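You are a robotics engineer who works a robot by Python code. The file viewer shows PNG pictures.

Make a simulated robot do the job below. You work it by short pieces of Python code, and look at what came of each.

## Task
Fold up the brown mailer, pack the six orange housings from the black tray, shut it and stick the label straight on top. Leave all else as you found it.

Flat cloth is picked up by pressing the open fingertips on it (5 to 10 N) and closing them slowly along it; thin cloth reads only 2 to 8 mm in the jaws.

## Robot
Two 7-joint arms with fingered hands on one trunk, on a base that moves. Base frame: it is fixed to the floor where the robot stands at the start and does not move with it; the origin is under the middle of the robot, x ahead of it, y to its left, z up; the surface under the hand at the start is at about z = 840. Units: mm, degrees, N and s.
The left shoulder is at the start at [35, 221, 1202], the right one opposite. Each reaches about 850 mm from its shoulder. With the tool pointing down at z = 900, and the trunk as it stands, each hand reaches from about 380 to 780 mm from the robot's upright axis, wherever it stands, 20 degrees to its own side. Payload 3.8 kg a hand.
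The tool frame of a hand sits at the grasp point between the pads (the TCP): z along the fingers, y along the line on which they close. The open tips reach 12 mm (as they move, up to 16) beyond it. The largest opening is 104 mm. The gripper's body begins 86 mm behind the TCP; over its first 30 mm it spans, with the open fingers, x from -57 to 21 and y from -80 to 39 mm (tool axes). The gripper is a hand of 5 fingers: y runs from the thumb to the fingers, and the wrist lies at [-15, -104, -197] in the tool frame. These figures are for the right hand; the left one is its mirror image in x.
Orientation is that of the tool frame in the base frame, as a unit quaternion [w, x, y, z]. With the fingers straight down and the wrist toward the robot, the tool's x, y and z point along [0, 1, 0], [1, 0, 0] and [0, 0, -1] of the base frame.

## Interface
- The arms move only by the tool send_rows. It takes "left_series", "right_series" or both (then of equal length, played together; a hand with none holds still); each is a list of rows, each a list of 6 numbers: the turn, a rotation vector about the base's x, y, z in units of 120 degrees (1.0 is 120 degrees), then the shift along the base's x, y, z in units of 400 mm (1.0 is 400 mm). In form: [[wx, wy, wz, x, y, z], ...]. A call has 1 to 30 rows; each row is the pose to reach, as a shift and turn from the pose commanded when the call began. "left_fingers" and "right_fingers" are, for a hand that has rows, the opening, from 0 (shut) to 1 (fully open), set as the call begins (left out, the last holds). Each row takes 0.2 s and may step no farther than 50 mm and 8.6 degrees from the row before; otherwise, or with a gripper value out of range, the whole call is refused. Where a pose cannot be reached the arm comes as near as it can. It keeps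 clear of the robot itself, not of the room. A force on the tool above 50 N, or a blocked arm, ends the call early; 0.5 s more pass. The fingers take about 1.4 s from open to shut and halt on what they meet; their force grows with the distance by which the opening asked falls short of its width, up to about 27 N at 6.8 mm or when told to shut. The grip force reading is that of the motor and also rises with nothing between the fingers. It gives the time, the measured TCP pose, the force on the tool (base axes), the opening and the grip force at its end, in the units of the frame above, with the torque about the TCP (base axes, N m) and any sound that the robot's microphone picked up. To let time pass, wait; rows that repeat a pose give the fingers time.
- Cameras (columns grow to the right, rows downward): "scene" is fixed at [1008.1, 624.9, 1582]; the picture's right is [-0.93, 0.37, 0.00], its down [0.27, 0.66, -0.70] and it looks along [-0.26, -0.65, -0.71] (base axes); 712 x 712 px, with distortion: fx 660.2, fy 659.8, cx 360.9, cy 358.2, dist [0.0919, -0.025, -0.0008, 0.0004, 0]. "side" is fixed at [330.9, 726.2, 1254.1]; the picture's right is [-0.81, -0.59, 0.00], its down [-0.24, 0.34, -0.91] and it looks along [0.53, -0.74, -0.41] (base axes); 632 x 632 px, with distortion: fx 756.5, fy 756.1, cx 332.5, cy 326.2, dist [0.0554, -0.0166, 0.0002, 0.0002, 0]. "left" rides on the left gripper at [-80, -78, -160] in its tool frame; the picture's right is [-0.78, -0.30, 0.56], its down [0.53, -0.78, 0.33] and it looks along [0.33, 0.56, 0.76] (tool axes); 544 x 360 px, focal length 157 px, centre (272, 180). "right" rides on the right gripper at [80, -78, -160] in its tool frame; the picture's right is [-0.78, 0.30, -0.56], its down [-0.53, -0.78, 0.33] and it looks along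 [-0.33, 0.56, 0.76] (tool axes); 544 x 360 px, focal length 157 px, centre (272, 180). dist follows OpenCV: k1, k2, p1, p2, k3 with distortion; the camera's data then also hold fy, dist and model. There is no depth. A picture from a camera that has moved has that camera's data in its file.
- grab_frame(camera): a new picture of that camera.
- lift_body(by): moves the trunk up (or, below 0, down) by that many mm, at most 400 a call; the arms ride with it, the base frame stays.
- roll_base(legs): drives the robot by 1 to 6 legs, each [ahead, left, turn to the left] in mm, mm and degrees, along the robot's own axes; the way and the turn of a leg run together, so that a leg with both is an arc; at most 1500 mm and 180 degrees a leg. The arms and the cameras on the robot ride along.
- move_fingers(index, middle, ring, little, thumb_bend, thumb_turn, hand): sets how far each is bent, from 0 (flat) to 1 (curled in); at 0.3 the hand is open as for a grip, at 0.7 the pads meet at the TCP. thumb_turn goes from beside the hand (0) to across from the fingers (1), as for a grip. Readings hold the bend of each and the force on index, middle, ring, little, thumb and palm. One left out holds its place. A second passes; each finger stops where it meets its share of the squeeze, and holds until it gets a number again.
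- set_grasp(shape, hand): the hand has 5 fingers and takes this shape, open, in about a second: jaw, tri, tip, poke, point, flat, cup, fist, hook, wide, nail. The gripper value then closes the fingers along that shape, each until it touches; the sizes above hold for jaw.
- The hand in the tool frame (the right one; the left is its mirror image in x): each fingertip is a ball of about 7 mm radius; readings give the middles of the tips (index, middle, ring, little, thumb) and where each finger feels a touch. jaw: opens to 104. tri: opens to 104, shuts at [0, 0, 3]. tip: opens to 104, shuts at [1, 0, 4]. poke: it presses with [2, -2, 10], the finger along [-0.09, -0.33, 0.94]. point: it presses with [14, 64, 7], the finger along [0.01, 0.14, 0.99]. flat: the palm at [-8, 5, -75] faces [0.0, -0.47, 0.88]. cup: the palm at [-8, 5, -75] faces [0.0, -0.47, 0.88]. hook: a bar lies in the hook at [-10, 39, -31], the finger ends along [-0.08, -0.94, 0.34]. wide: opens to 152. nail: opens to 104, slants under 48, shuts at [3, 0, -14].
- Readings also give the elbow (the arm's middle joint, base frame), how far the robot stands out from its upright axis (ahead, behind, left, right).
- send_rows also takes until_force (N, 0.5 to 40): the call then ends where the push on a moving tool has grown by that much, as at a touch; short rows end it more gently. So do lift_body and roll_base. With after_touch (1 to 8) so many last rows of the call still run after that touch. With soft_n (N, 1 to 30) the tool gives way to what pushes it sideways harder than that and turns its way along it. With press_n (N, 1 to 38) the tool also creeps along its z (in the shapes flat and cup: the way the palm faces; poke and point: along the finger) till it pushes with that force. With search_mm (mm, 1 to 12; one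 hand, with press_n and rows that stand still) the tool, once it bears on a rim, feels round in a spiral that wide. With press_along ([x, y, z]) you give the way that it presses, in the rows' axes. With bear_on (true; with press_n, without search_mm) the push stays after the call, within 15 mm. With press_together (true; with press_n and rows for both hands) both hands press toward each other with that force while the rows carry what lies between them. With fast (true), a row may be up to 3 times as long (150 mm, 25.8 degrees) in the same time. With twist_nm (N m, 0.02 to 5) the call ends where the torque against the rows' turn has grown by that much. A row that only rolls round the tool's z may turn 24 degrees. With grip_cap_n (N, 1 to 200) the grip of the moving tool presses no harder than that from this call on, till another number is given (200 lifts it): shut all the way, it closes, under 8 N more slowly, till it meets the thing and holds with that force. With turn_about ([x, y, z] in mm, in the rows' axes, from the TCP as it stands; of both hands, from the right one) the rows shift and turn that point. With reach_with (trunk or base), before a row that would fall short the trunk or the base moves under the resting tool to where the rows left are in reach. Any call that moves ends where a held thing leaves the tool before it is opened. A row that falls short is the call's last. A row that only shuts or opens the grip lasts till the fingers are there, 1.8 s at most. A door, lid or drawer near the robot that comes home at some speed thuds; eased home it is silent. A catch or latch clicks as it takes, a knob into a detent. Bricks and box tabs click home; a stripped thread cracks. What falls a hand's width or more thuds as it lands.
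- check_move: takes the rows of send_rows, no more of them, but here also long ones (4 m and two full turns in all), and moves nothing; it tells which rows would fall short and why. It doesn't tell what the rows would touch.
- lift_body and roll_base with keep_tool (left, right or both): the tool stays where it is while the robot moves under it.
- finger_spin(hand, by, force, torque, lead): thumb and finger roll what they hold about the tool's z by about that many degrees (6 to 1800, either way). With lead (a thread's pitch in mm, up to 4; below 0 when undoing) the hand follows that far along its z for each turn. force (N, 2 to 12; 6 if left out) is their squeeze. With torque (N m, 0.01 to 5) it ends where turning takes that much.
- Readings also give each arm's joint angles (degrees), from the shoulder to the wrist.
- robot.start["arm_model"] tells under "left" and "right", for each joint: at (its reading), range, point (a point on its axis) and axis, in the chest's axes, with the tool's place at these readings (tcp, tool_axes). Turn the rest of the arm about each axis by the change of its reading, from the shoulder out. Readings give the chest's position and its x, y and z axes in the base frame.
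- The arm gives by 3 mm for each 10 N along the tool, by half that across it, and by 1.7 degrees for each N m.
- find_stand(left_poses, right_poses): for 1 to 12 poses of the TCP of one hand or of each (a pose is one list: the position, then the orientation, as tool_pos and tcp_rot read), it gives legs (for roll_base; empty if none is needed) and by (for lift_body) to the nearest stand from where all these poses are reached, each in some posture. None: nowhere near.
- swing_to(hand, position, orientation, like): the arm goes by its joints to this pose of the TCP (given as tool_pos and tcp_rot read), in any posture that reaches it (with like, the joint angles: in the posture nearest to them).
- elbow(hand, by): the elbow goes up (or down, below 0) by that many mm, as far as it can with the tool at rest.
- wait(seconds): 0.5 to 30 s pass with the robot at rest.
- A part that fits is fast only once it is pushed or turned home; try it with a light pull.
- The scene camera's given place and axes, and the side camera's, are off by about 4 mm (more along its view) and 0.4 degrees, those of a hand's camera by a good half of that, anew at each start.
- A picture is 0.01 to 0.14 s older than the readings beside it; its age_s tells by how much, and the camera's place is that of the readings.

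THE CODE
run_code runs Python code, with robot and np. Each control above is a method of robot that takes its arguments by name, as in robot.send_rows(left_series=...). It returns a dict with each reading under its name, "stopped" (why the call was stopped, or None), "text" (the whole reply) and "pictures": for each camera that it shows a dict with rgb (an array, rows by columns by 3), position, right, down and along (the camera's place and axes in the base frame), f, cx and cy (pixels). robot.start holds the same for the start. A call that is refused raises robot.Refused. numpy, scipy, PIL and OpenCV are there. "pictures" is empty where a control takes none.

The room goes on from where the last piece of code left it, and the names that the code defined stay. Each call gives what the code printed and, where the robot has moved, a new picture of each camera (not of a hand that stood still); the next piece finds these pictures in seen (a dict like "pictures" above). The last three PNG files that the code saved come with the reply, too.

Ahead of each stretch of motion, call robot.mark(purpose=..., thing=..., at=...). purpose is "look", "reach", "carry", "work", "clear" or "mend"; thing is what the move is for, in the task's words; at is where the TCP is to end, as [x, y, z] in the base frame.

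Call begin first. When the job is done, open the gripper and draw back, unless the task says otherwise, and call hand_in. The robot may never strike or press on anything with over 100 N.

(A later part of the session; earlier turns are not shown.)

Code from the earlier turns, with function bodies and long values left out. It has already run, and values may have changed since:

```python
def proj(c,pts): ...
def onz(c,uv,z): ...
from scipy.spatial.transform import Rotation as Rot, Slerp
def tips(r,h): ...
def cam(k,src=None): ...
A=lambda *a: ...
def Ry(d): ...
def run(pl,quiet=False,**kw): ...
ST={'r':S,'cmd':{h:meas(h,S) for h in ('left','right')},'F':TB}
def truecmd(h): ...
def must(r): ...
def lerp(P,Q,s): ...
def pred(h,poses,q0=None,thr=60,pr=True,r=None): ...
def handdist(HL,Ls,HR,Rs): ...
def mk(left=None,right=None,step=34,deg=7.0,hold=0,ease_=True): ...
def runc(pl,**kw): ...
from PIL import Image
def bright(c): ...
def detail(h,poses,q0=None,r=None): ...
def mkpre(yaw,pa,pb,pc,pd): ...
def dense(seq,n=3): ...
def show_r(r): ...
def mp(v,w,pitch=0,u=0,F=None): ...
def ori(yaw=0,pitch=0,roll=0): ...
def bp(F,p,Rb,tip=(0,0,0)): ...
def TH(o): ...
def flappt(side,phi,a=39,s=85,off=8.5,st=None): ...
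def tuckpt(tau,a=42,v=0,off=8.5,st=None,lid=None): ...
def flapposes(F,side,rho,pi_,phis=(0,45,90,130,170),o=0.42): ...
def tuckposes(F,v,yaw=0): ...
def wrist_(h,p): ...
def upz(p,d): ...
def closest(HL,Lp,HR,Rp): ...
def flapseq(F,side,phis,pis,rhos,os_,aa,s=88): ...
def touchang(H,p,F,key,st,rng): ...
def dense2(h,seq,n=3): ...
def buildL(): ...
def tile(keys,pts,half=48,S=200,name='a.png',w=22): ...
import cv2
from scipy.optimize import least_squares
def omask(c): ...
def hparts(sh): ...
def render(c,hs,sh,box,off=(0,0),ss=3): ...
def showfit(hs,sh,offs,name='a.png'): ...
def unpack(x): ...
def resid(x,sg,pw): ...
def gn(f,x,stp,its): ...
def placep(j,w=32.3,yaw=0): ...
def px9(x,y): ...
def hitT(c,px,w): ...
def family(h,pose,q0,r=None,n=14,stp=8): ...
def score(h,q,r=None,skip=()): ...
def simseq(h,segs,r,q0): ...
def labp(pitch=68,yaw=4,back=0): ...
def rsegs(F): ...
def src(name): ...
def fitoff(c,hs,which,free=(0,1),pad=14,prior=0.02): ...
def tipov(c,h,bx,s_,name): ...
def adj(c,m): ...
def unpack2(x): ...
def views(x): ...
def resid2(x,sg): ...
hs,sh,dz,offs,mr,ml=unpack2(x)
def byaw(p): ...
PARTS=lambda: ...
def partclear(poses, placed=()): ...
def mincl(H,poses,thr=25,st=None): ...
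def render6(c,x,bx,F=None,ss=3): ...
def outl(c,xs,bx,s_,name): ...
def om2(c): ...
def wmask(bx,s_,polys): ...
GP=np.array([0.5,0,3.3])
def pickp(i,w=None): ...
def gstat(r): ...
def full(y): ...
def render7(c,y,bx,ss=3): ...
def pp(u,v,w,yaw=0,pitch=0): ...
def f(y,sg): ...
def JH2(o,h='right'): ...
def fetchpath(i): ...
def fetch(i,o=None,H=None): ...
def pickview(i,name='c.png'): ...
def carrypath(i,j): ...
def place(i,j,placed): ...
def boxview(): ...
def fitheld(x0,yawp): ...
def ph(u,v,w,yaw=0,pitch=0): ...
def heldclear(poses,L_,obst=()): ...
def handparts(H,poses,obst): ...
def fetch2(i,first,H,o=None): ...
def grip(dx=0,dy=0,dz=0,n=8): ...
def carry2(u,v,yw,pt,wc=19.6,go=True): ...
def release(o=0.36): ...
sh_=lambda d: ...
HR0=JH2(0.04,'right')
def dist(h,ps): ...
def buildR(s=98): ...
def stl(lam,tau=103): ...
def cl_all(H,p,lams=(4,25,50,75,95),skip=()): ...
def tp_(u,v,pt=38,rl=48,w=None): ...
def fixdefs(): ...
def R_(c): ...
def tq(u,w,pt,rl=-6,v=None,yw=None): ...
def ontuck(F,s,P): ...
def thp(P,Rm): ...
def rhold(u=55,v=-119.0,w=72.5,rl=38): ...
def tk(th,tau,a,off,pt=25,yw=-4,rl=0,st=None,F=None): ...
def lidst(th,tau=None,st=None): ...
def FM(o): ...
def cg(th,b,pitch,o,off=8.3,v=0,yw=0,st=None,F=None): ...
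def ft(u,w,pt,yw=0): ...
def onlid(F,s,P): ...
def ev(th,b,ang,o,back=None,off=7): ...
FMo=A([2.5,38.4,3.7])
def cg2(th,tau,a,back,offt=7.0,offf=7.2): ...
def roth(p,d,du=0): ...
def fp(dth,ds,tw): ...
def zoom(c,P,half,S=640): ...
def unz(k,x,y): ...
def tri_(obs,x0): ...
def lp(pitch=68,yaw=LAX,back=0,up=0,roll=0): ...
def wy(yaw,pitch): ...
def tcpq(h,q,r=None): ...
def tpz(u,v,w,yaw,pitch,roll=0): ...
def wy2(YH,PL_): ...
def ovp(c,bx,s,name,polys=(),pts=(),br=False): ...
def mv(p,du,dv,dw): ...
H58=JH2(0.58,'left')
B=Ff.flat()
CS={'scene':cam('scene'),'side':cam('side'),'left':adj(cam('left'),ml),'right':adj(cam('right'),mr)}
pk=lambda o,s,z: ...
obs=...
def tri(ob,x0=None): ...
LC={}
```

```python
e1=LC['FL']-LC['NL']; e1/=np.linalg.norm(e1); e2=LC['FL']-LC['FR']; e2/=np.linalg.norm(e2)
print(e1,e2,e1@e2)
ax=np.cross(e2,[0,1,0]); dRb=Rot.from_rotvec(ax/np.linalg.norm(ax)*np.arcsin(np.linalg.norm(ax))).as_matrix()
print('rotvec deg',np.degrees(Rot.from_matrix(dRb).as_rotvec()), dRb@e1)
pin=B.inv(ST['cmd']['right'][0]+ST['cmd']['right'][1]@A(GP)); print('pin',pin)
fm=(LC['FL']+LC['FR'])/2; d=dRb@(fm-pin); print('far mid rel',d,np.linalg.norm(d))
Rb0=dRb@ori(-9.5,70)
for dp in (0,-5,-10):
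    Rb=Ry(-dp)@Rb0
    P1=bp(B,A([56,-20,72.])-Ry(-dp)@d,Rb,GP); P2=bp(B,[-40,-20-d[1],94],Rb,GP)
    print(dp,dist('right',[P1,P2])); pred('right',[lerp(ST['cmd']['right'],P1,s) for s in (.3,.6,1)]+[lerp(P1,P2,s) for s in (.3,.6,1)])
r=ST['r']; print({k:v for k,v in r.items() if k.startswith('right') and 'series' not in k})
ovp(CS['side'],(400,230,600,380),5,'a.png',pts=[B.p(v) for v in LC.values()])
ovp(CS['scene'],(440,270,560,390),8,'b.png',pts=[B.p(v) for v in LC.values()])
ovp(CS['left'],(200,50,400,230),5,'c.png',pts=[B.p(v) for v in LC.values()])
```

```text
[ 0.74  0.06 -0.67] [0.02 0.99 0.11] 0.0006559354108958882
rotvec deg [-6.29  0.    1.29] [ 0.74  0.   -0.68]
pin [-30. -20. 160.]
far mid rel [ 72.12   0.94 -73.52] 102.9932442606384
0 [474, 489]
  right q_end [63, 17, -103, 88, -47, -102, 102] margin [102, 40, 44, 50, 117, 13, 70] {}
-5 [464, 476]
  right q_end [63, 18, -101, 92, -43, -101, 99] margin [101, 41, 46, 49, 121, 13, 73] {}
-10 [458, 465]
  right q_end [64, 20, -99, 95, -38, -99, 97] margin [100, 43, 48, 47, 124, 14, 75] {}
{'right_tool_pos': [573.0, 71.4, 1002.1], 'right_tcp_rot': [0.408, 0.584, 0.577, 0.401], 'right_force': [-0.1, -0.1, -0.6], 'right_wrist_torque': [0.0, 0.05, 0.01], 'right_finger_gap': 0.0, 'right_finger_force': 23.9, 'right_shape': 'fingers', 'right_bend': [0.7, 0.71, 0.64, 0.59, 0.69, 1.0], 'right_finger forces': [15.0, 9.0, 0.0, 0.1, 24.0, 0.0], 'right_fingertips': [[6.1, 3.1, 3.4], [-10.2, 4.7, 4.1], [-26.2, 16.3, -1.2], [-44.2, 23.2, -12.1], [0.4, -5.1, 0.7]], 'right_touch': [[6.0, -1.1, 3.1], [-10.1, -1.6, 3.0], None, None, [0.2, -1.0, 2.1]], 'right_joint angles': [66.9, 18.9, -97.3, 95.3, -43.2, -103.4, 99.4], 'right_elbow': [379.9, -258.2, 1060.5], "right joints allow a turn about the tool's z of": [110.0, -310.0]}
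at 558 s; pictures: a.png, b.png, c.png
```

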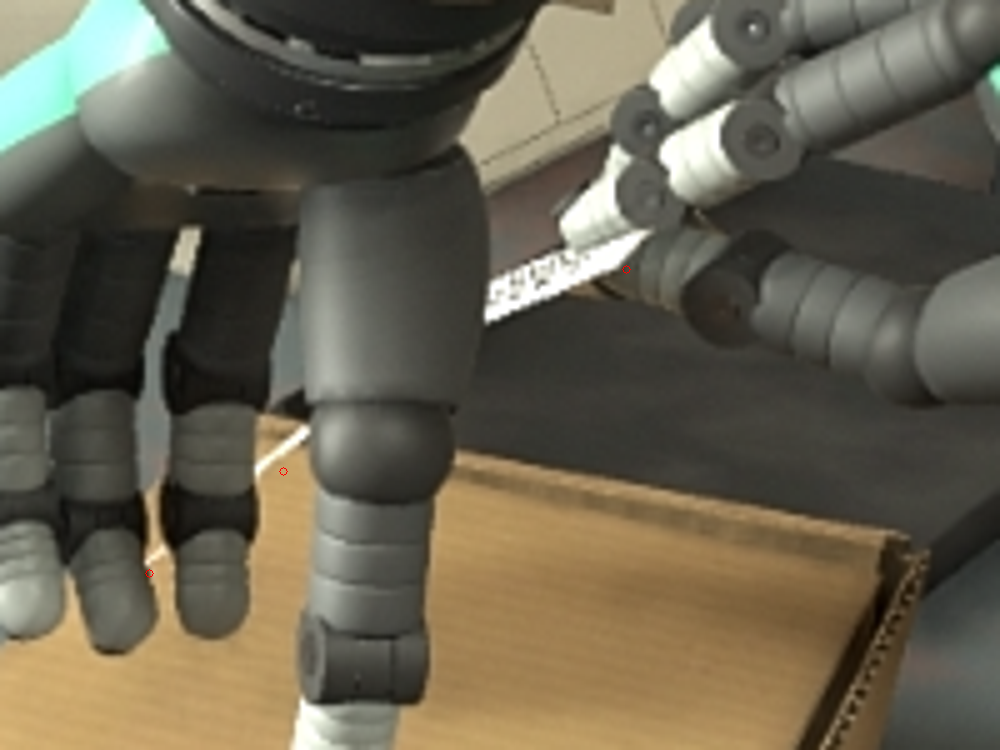

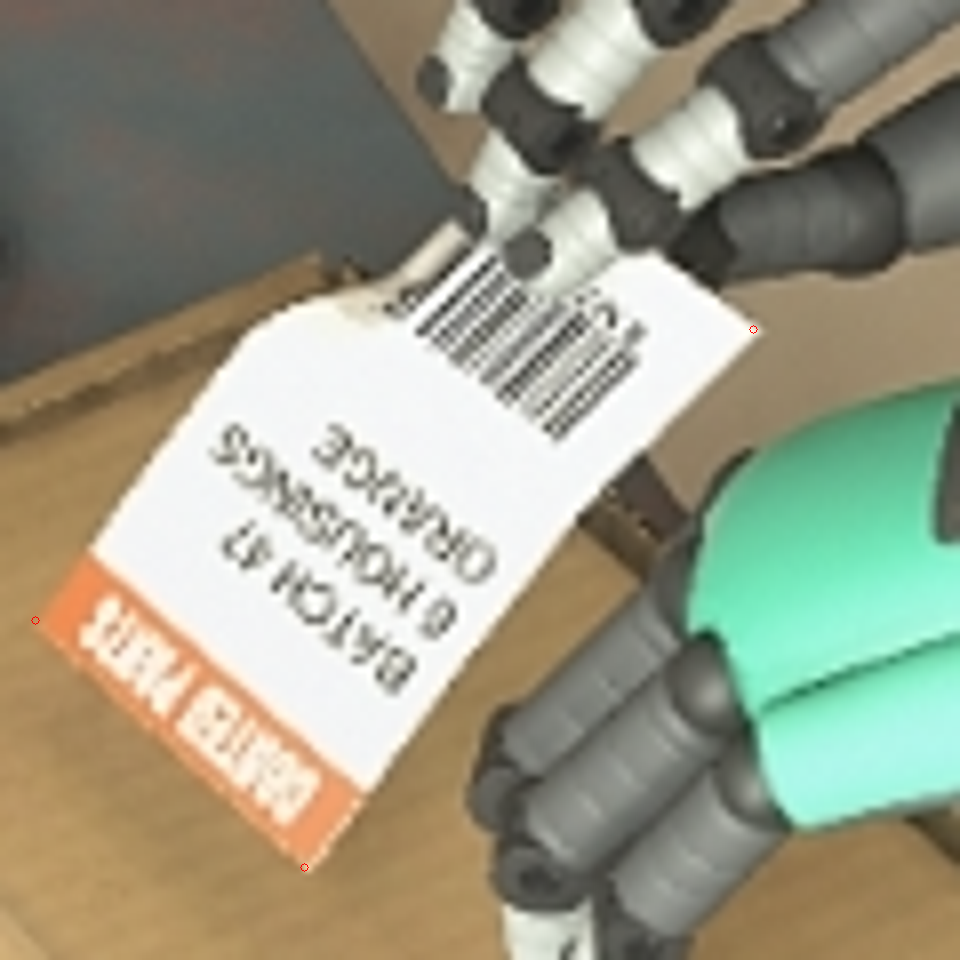

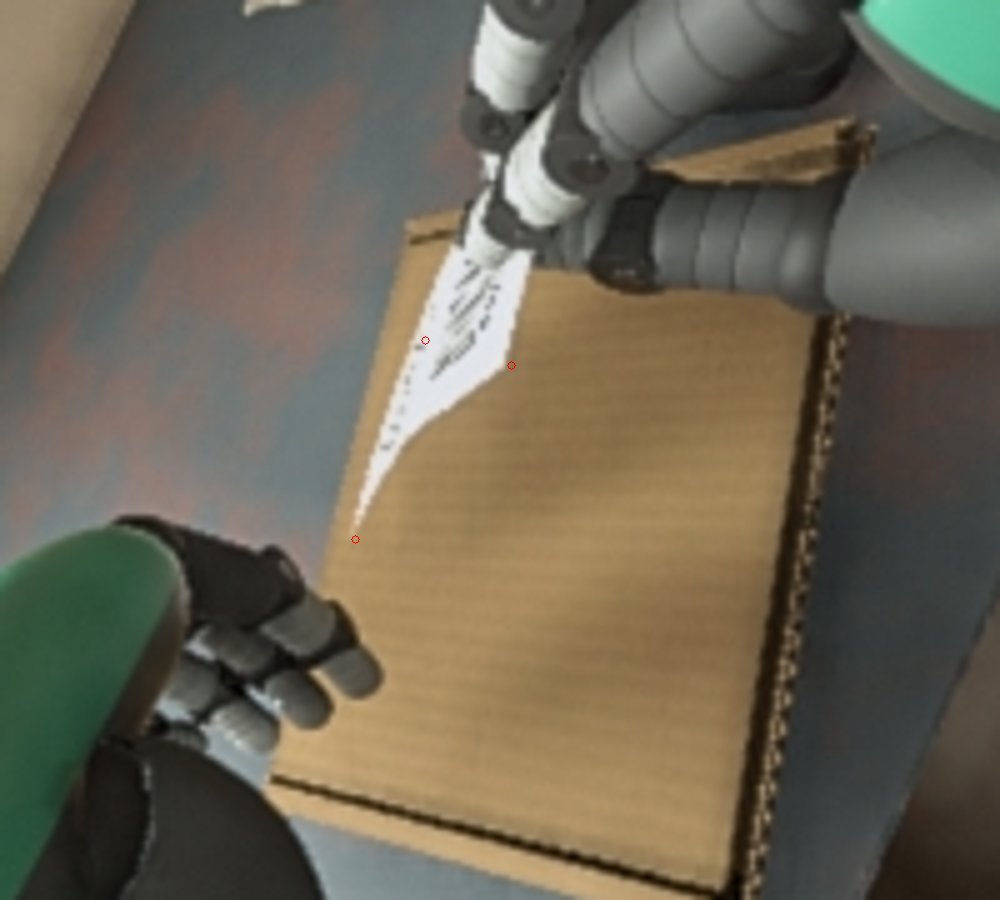

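```python
def rl(u,w,dp,v=-21): return bp(B,[u,v,w],Ry(-dp)@Rb0,GP)
Rs=[rl(-17.5,146,0),rl(-20,136,0),rl(-27,126,-2),rl(-34,115,-5)]
robot.mark(purpose='carry',thing='label',at=Rs[-1][0].tolist())
r=must(run(mk(right=Rs,step=[9,7,7,7],deg=2.5),quiet=False))
CS={'scene':cam('scene'),'side':cam('side'),'left':adj(cam('left'),ml),'right':adj(cam('right'),mr)}
def lidw(u): return 65.5+(u-75)*(5/149)
TGT=[B.p([u,v,lidw(u)]) for u,v in ((56,19),(56,-59),(-58,-59),(-58,19))]
ovp(CS['scene'],(400,270,600,470),5,'a.png',polys=[TGT])
ovp(CS['right'],(130,110,370,330),4,'b.png',polys=[TGT],br=True)
ovp(CS['left'],(200,50,400,230),5,'c.png',polys=[TGT])
```

```text
t 560.2 stopped: None
Traceback (most recent call last):
  File "code338", line 5, in <module>
    r=must(run(mk(right=Rs,step=[9,7,7,7],deg=2.5),quiet=False))
           ~~~^^^^^^^^^^^^^^^^^^^^^^^^^^^^^^^^^^^^^^^^^^^^^^^^^
TypeError: 'int' object is not callable
at 560 s; pictures: scene, right, side
```

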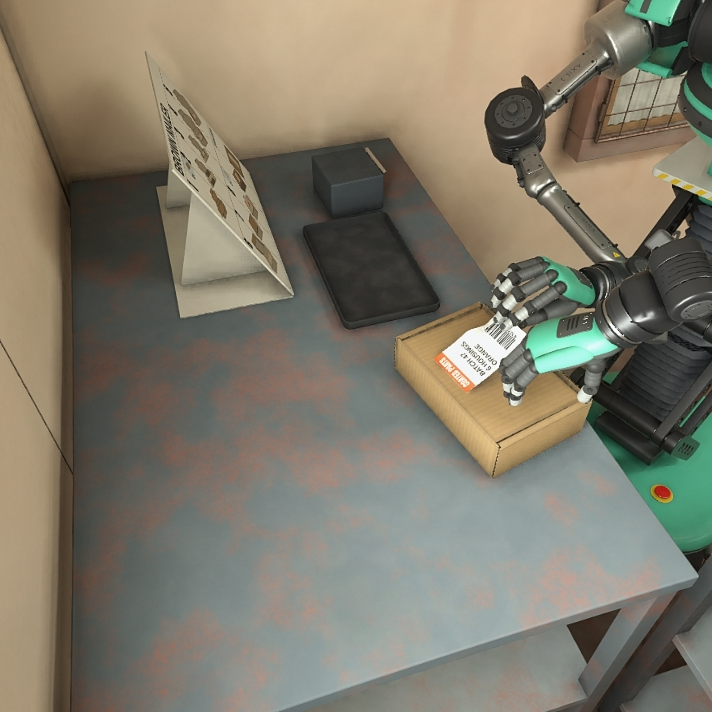

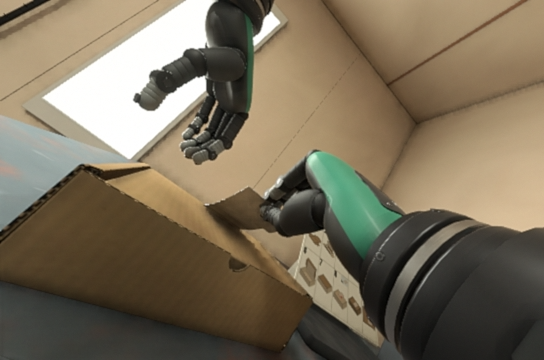

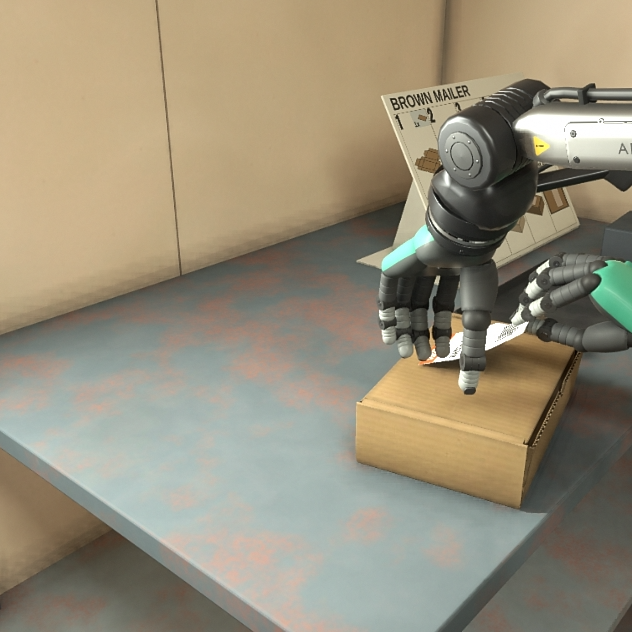

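```python
print(src('brief'))
CS={'scene':cam('scene'),'side':cam('side'),'left':adj(cam('left'),ml),'right':adj(cam('right'),mr)}
def lidw(u): return 65.5+(u-75)*(5/149)
TGT=[B.p([u,v,lidw(u)]) for u,v in ((56,19),(56,-59),(-58,-59),(-58,19))]
ovp(CS['scene'],(400,270,600,470),5,'a.png',polys=[TGT])
ovp(CS['right'],(130,110,370,330),4,'b.png',polys=[TGT],br=True)
ovp(CS['left'],(200,50,400,230),5,'c.png',polys=[TGT])
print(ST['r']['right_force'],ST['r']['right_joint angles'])
```

```text
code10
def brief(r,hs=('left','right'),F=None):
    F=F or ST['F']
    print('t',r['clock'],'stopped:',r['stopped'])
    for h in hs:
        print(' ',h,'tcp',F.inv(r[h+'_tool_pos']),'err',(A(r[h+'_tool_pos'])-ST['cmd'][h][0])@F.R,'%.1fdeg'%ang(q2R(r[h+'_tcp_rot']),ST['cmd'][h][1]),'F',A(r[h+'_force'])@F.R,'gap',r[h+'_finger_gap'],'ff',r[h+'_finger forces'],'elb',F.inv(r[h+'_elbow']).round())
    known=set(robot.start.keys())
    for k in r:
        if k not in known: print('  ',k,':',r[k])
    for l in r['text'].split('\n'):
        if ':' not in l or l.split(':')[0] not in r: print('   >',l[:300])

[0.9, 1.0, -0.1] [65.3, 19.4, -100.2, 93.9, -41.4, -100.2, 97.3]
at 560 s; pictures: a.png, b.png, c.png
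```

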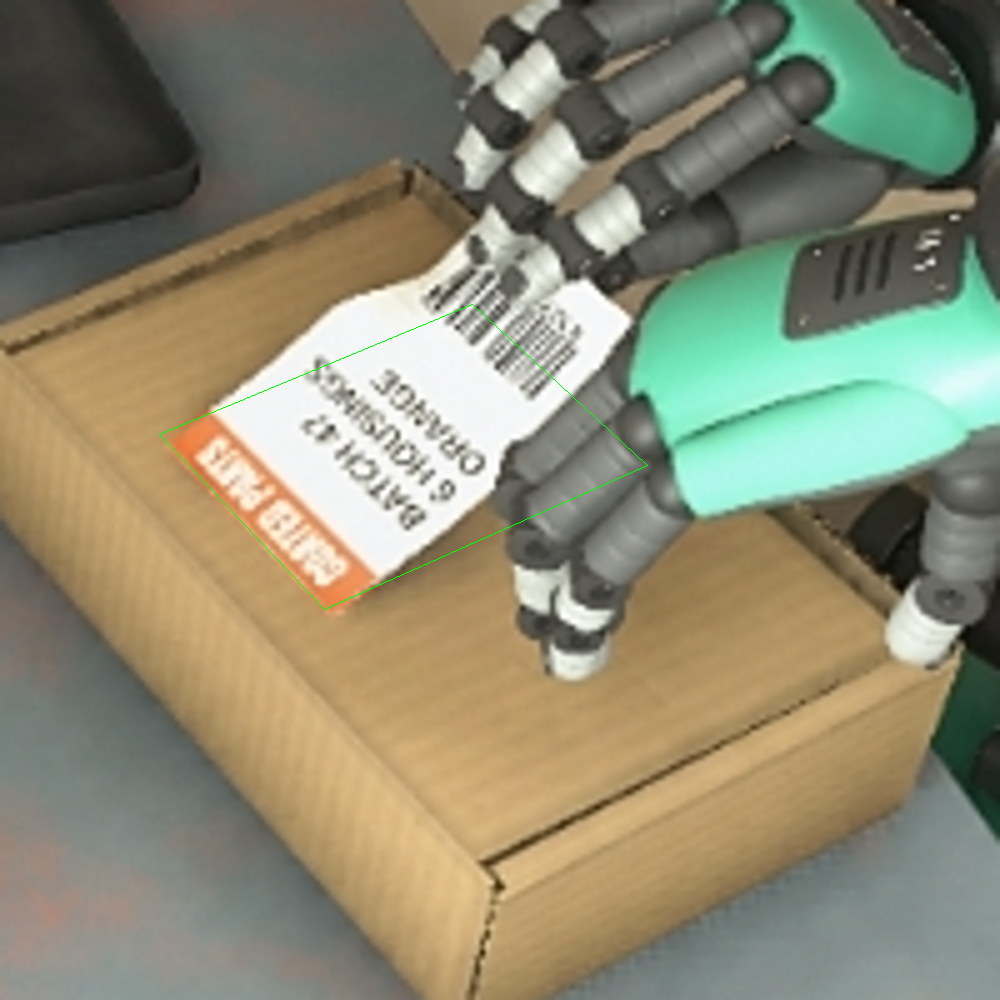

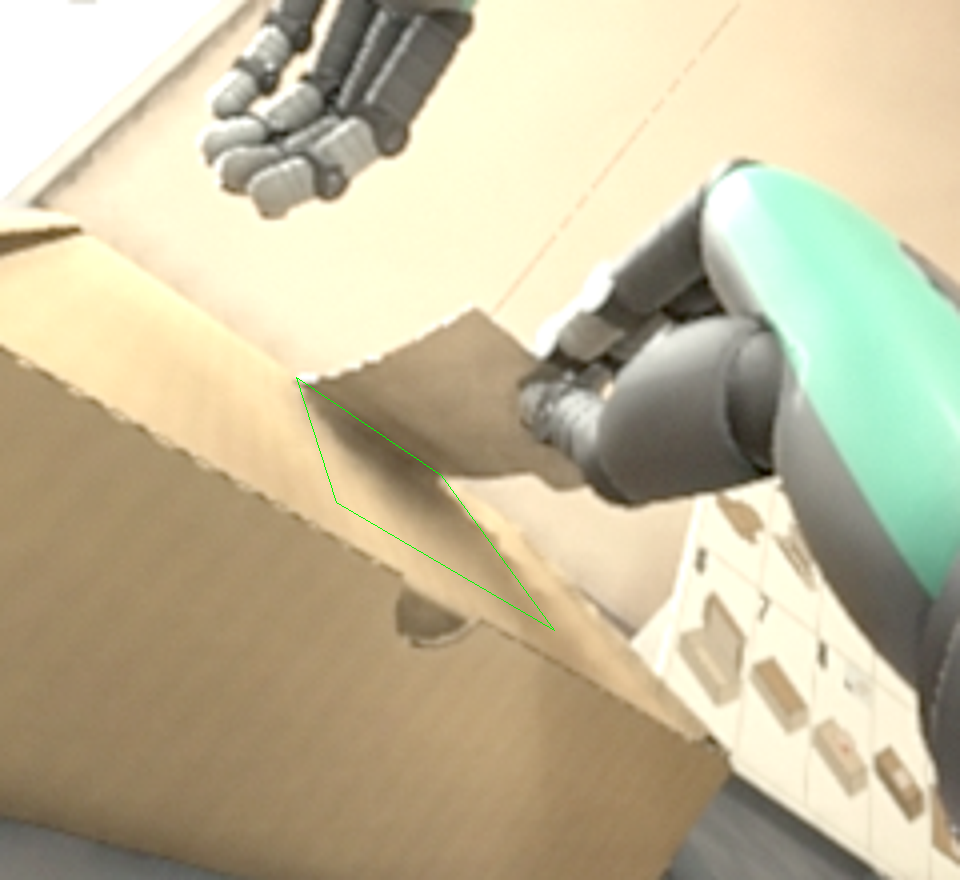

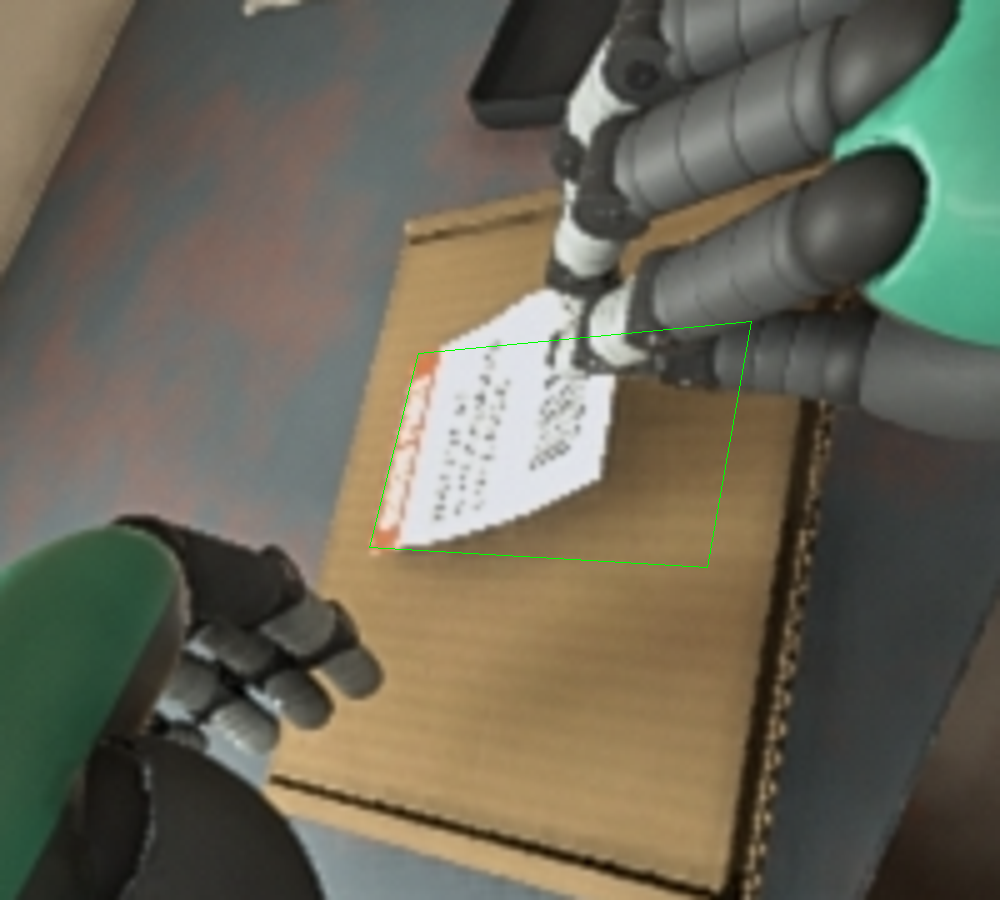

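```python
def ang(Ra,Rb_): return np.degrees(Rot.from_matrix(Ra@Rb_.T).magnitude())
Rs=[rl(-38,106,-8),rl(-40.5,99,-12),rl(-41,96,-13)]
Lt=lambda u,v,w,yaw=-50,p=-7: bp(B,[u,v,w],ori(yaw,p,0),FMo)
Ls=[Lt(30,40,104),Lt(33,-5,92),Lt(33,-21,80)]
pl=mk(left=Ls,right=Rs,step=[18,16,10],deg=2.5)
print(len(pl['left']),handdist(H58,pl['left']+[Lt(33,-21,71)],HR0,pl['right']+[Rs[-1]]))
pred('left',pl['left']); pred('right',pl['right']); print(dist('left',Ls),dist('right',Rs))
def lowest(H,P,umin=-90):
    names,Ps,rad=H; W=A([B.inv(P[0]+P[1]@x) for x in Ps]); c=W[:,2]-rad; m=(W[:,0]>umin-rad)
    d={}
    for n_,cc,mm,ww in zip(names,c,m,W):
        if mm and cc<d.get(n_,(999,))[0]: d[n_]=(round(float(cc),1),ww[:2].round().tolist())
    return {k:v for k,v in d.items() if v[0]<90}
print(lowest(HR0,Rs[-1])); print(lowest(JH2(0.22,'right'),Rs[-1])); print(lowest(H58,Lt(33,-21,72)))
```

```text
9 [64, 58, 54, 50, 47, 35, 28, 23, 21, 20]
  left q_end [95, 12, -102, 55, 108, -52, -22] margin [73, 35, 45, 53, 53, 60, 143] {}
  right q_end [64, 20, -98, 97, -35, -99, 95] margin [105, 42, 47, 47, 123, 15, 75] {}
[570, 577, 579] [464, 458, 457]
{np.str_('thumbP'): (75.3, [-98.0, -15.0]), np.str_('thumbM'): (73.6, [-70.0, -19.0]), np.str_('thumbD'): (74.1, [-70.0, -19.0])}
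{np.str_('thumbP'): (73.7, [-99.0, -15.0]), np.str_('thumbM'): (69.0, [-73.0, -20.0]), np.str_('thumbD'): (69.5, [-73.0, -20.0])}
{np.str_('indexM'): (80.3, [32.0, -37.0]), np.str_('indexD'): (65.4, [26.0, -26.0]), np.str_('middleM'): (78.3, [46.0, -26.0]), np.str_('middleD'): (64.9, [39.0, -15.0]), np.str_('ringM'): (82.0, [60.0, -15.0]), np.str_('ringD'): (68.7, [52.0, -5.0]), np.str_('littleD'): (84.8, [65.0, 4.0]), np.str_('thumbD'): (74.6, [-18.0, 35.0])}
at 560 s; pictures: none, as the robot has not moved
```

```python
robot.mark(purpose='work',thing='label',at=Lt(33,-21,71)[0].tolist())
r=must(run(pl,quiet=True))
r=run(mk(left=[Lt(33,-21,68.5)],step=2.2,ease_=False),quiet=True,until_force=4)
print(r['stopped'],r['left_force'],r['left_finger forces'],[B.inv(t).round(1).tolist() for t in tips(r,'left')],r['right_force'])
for h in ('left','right'): truecmd(h)
CS={'scene':cam('scene'),'side':cam('side'),'left':adj(cam('left'),ml),'right':adj(cam('right'),mr)}
ovp(CS['scene'],(400,270,600,470),5,'a.png',polys=[TGT])
ovp(CS['right'],(130,110,370,330),4,'b.png',polys=[TGT],br=True)
ovp(CS['left'],(150,50,400,280),4,'c.png',polys=[TGT])
```

```text
None [0.3, -0.2, 4.4] [0.3, 3.5, 0.1, 0.1, 0.1, 0.1] [[24.8, -24.9, 71.0], [38.3, -13.9, 70.3], [50.9, -4.7, 73.5], [64.8, 3.7, 86.2], [-18.5, 35.8, 80.0]] [0.1, 1.0, -0.4]
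at 564 s; pictures: scene, right, left, side, a.png, b.png, c.png
```

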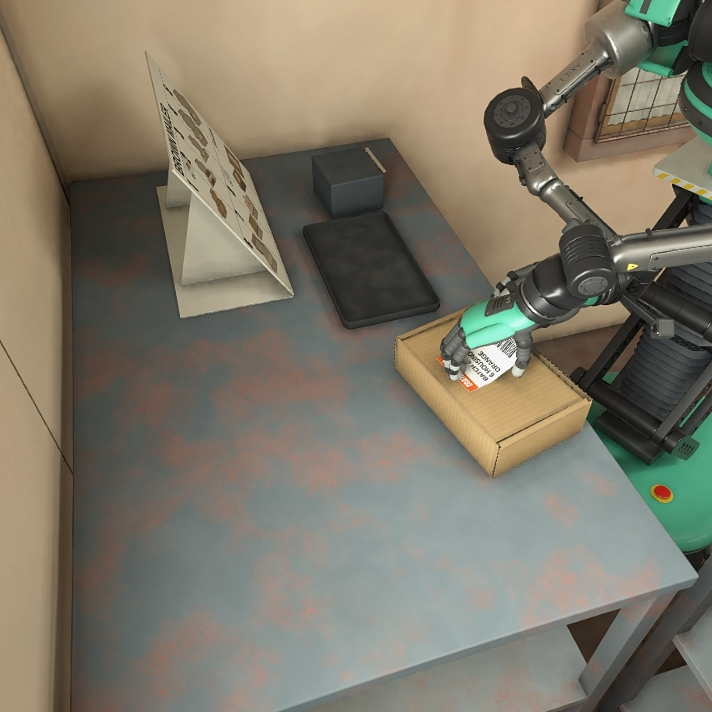

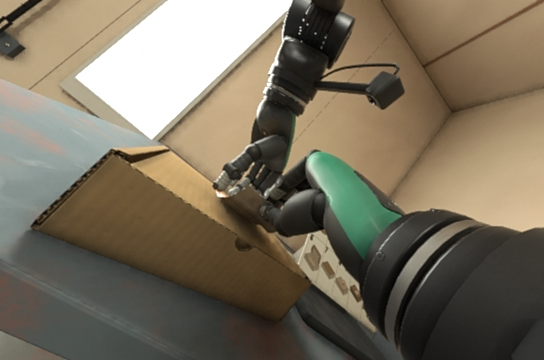

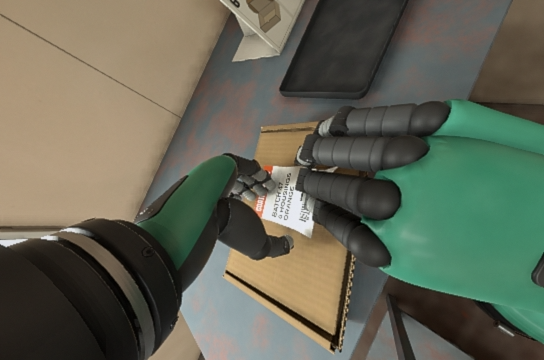

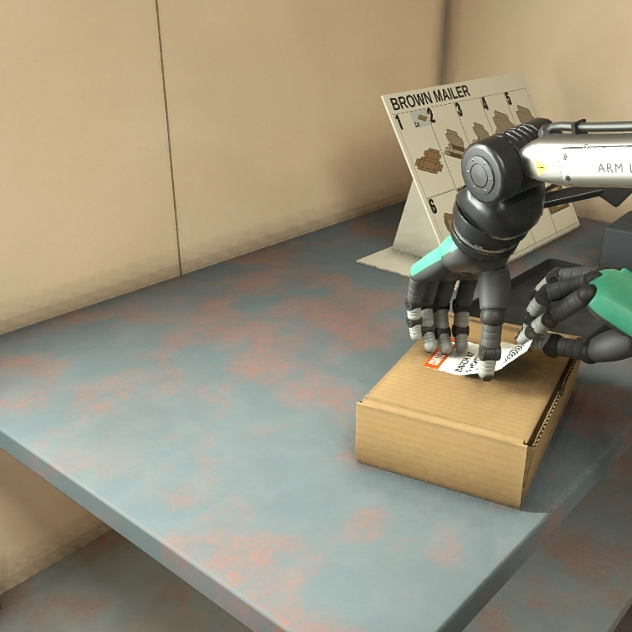

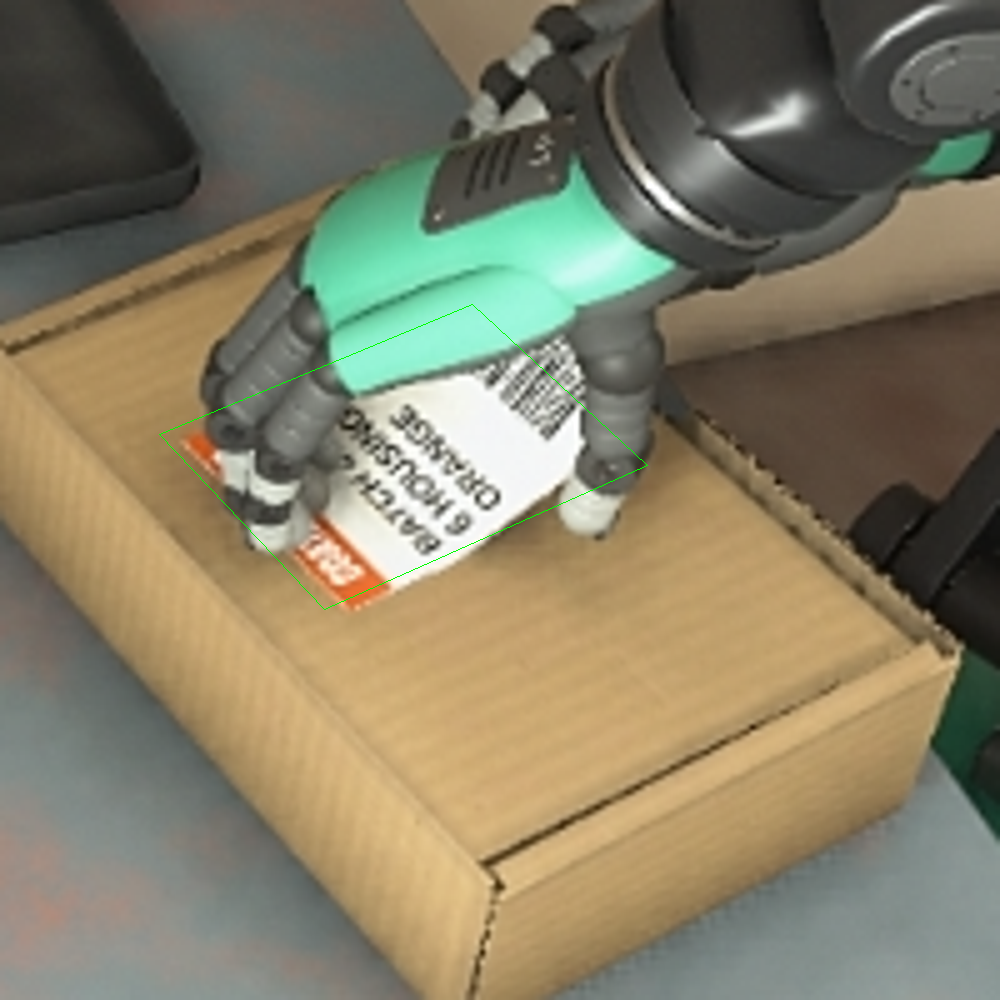

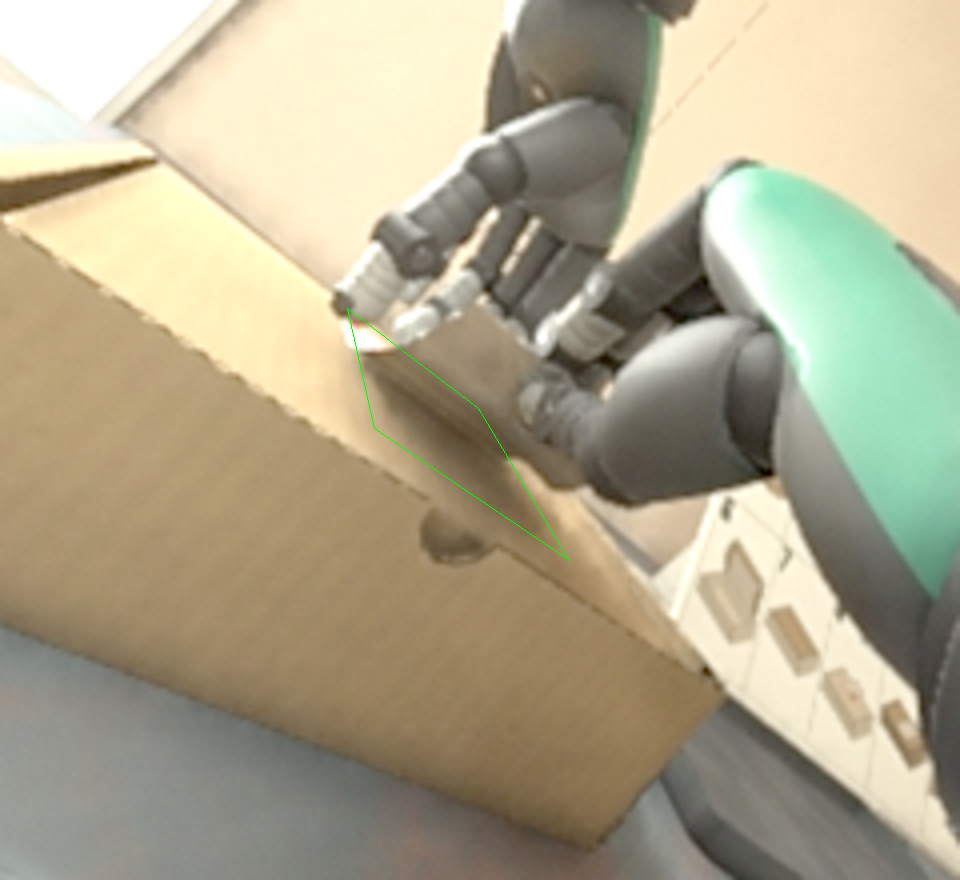

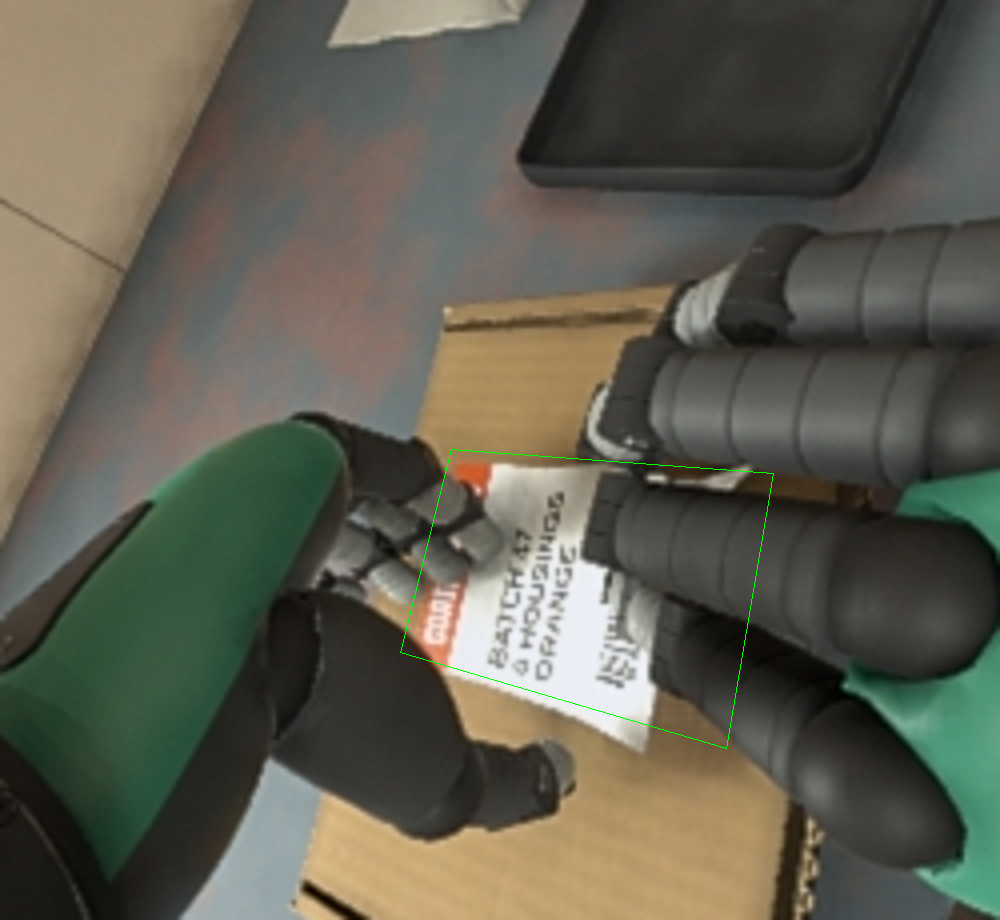

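```python
def onl(c,px):
    p=B.inv(onz(c,px,842+64))
    for _ in range(3): p=B.inv(onz(c,px,842+lidw(p[0])+0.3))
    return p
def rect(c,name,s=5,ur=(-95,95),vr=(-135,135),br=False,polys=()):
    us=np.arange(ur[1],ur[0],-1/s); vs=np.arange(vr[1],vr[0],-1/s); U,V=np.meshgrid(us,vs,indexing='ij')
    P=np.stack([U,V,lidw(U)],-1)@B.R.T+B.o; q=proj(c,P).astype(np.float32)
    im=cv2.remap(bright(c) if br else c['rgb'],q[...,0],q[...,1],cv2.INTER_CUBIC)
    for Pl in polys: cv2.polylines(im,[A([[(vr[1]-v)*s,(ur[1]-u)*s] for u,v in Pl]).round().astype(np.int32)],True,(0,255,0),1)
    if name: Image.fromarray(im).save(name)
    return im
T2=[(56,19),(56,-59),(-58,-59),(-58,19)]
rect(CS['scene'],'a.png',4,polys=[T2]); rect(CS['side'],'b.png',4,polys=[T2]); rect(CS['left'],'c.png',4,polys=[T2])
print(onl(CS['scene'],pk((400,270),5,(178,443))),onl(CS['scene'],pk((400,270),5,(350,611))))
```

```text
[ 53.59 -52.9   65.08] [50.41 23.22 64.97]
at 564 s; pictures: a.png, b.png, c.png
```

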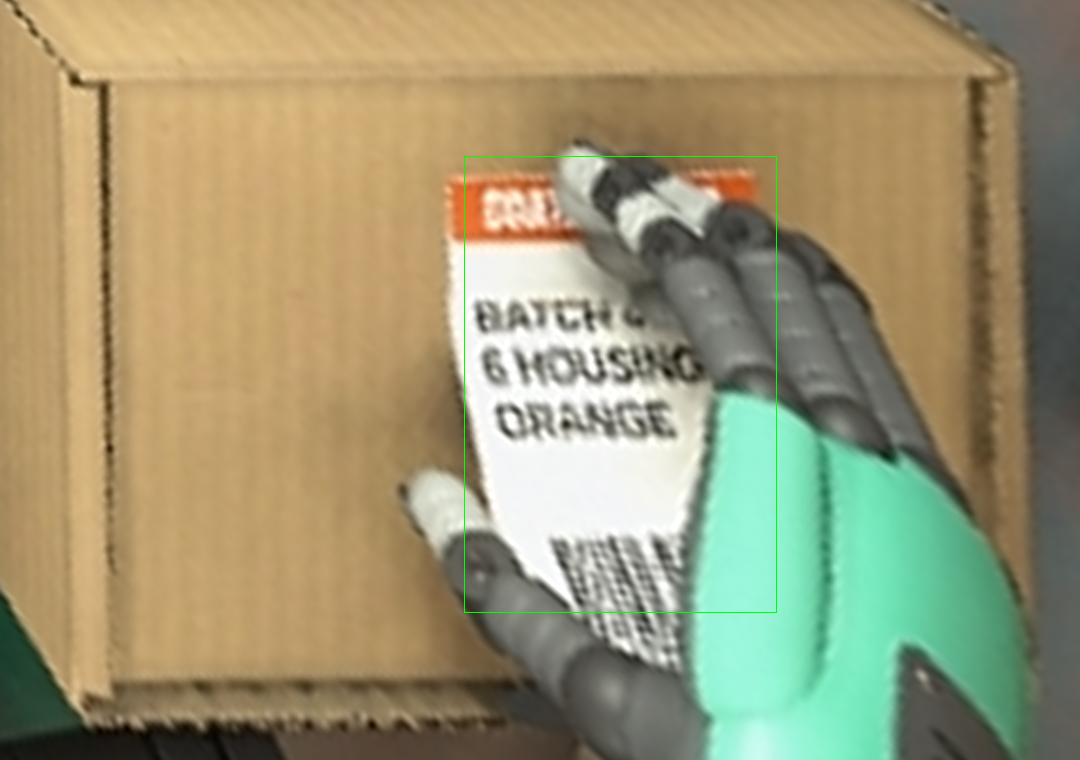

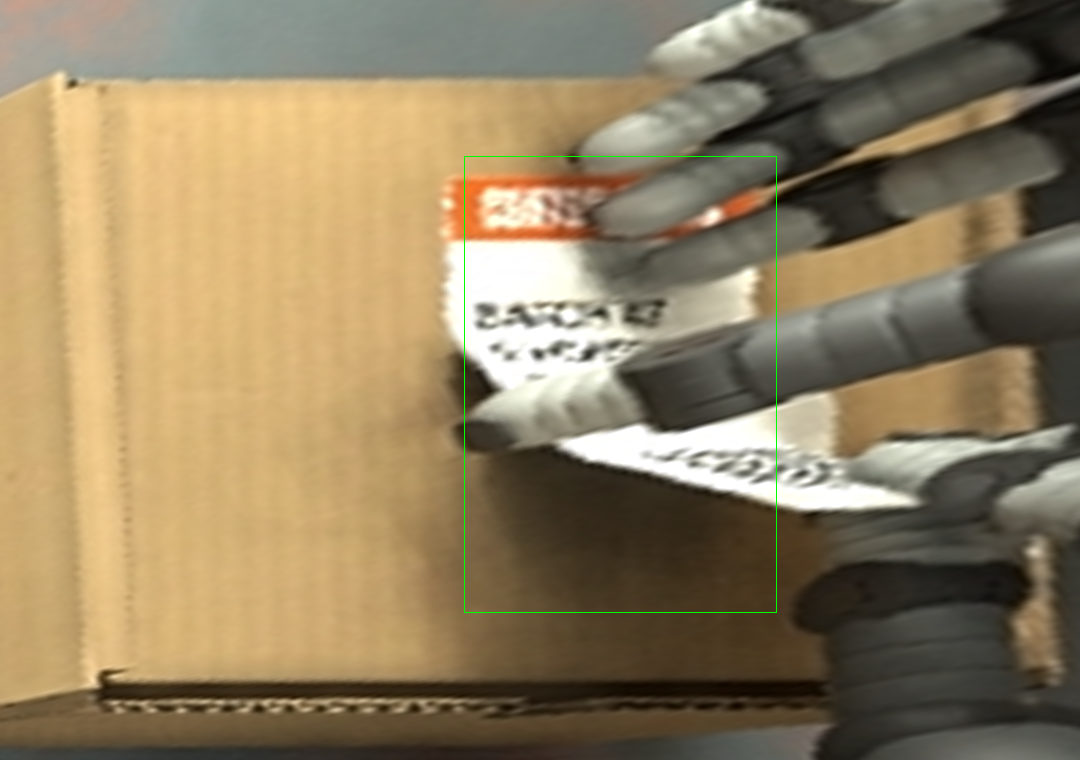

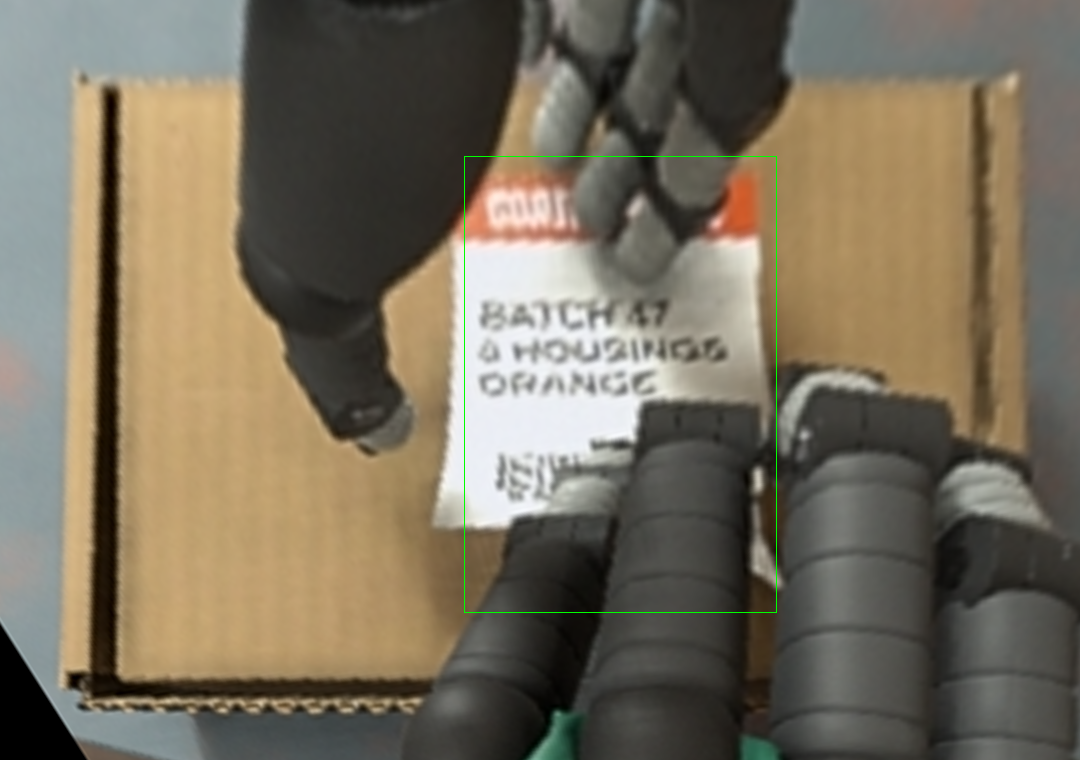

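```python
p0=ST['cmd']['right']
pr=mk(right=[rl(-60,97,-13),rl(-88,103,-15)],step=9,deg=3)['right']
pl={'right':[p0]*4+pr}
robot.mark(purpose='clear',thing='label',at=pr[-1][0].tolist())
r=runc(pl,quiet=True,right_fingers=0.28)
print(r['stopped'],r['right_force'],r['right_finger_gap'],r['right_finger forces'],r['left_force'],r['left_finger forces'],[B.inv(t).round(1).tolist() for t in tips(r,'right')])
CS={'scene':cam('scene'),'side':cam('side'),'left':adj(cam('left'),ml),'right':adj(cam('right'),mr)}
rect(CS['left'],'a.png',4,polys=[T2])
ovp(CS['side'],(380,250,620,450),4,'b.png')
ovp(CS['right'],(130,110,370,330),4,'c.png',br=True)
```

```text
None [-0.1, 0.4, 0.0] 28.7 [0.0, 0.0, 0.0, 0.0, 0.1, 0.0] [0.1, -1.1, 5.0] [0.1, 4.7, 0.0, 0.1, 0.0, 0.0] [[-75.9, -13.5, 121.4], [-76.8, -30.4, 123.0], [-81.2, -44.9, 128.3], [-91.2, -58.6, 139.7], [-101.4, -21.5, 86.3]]
at 569 s; pictures: scene, right, side, a.png, b.png, c.png
```

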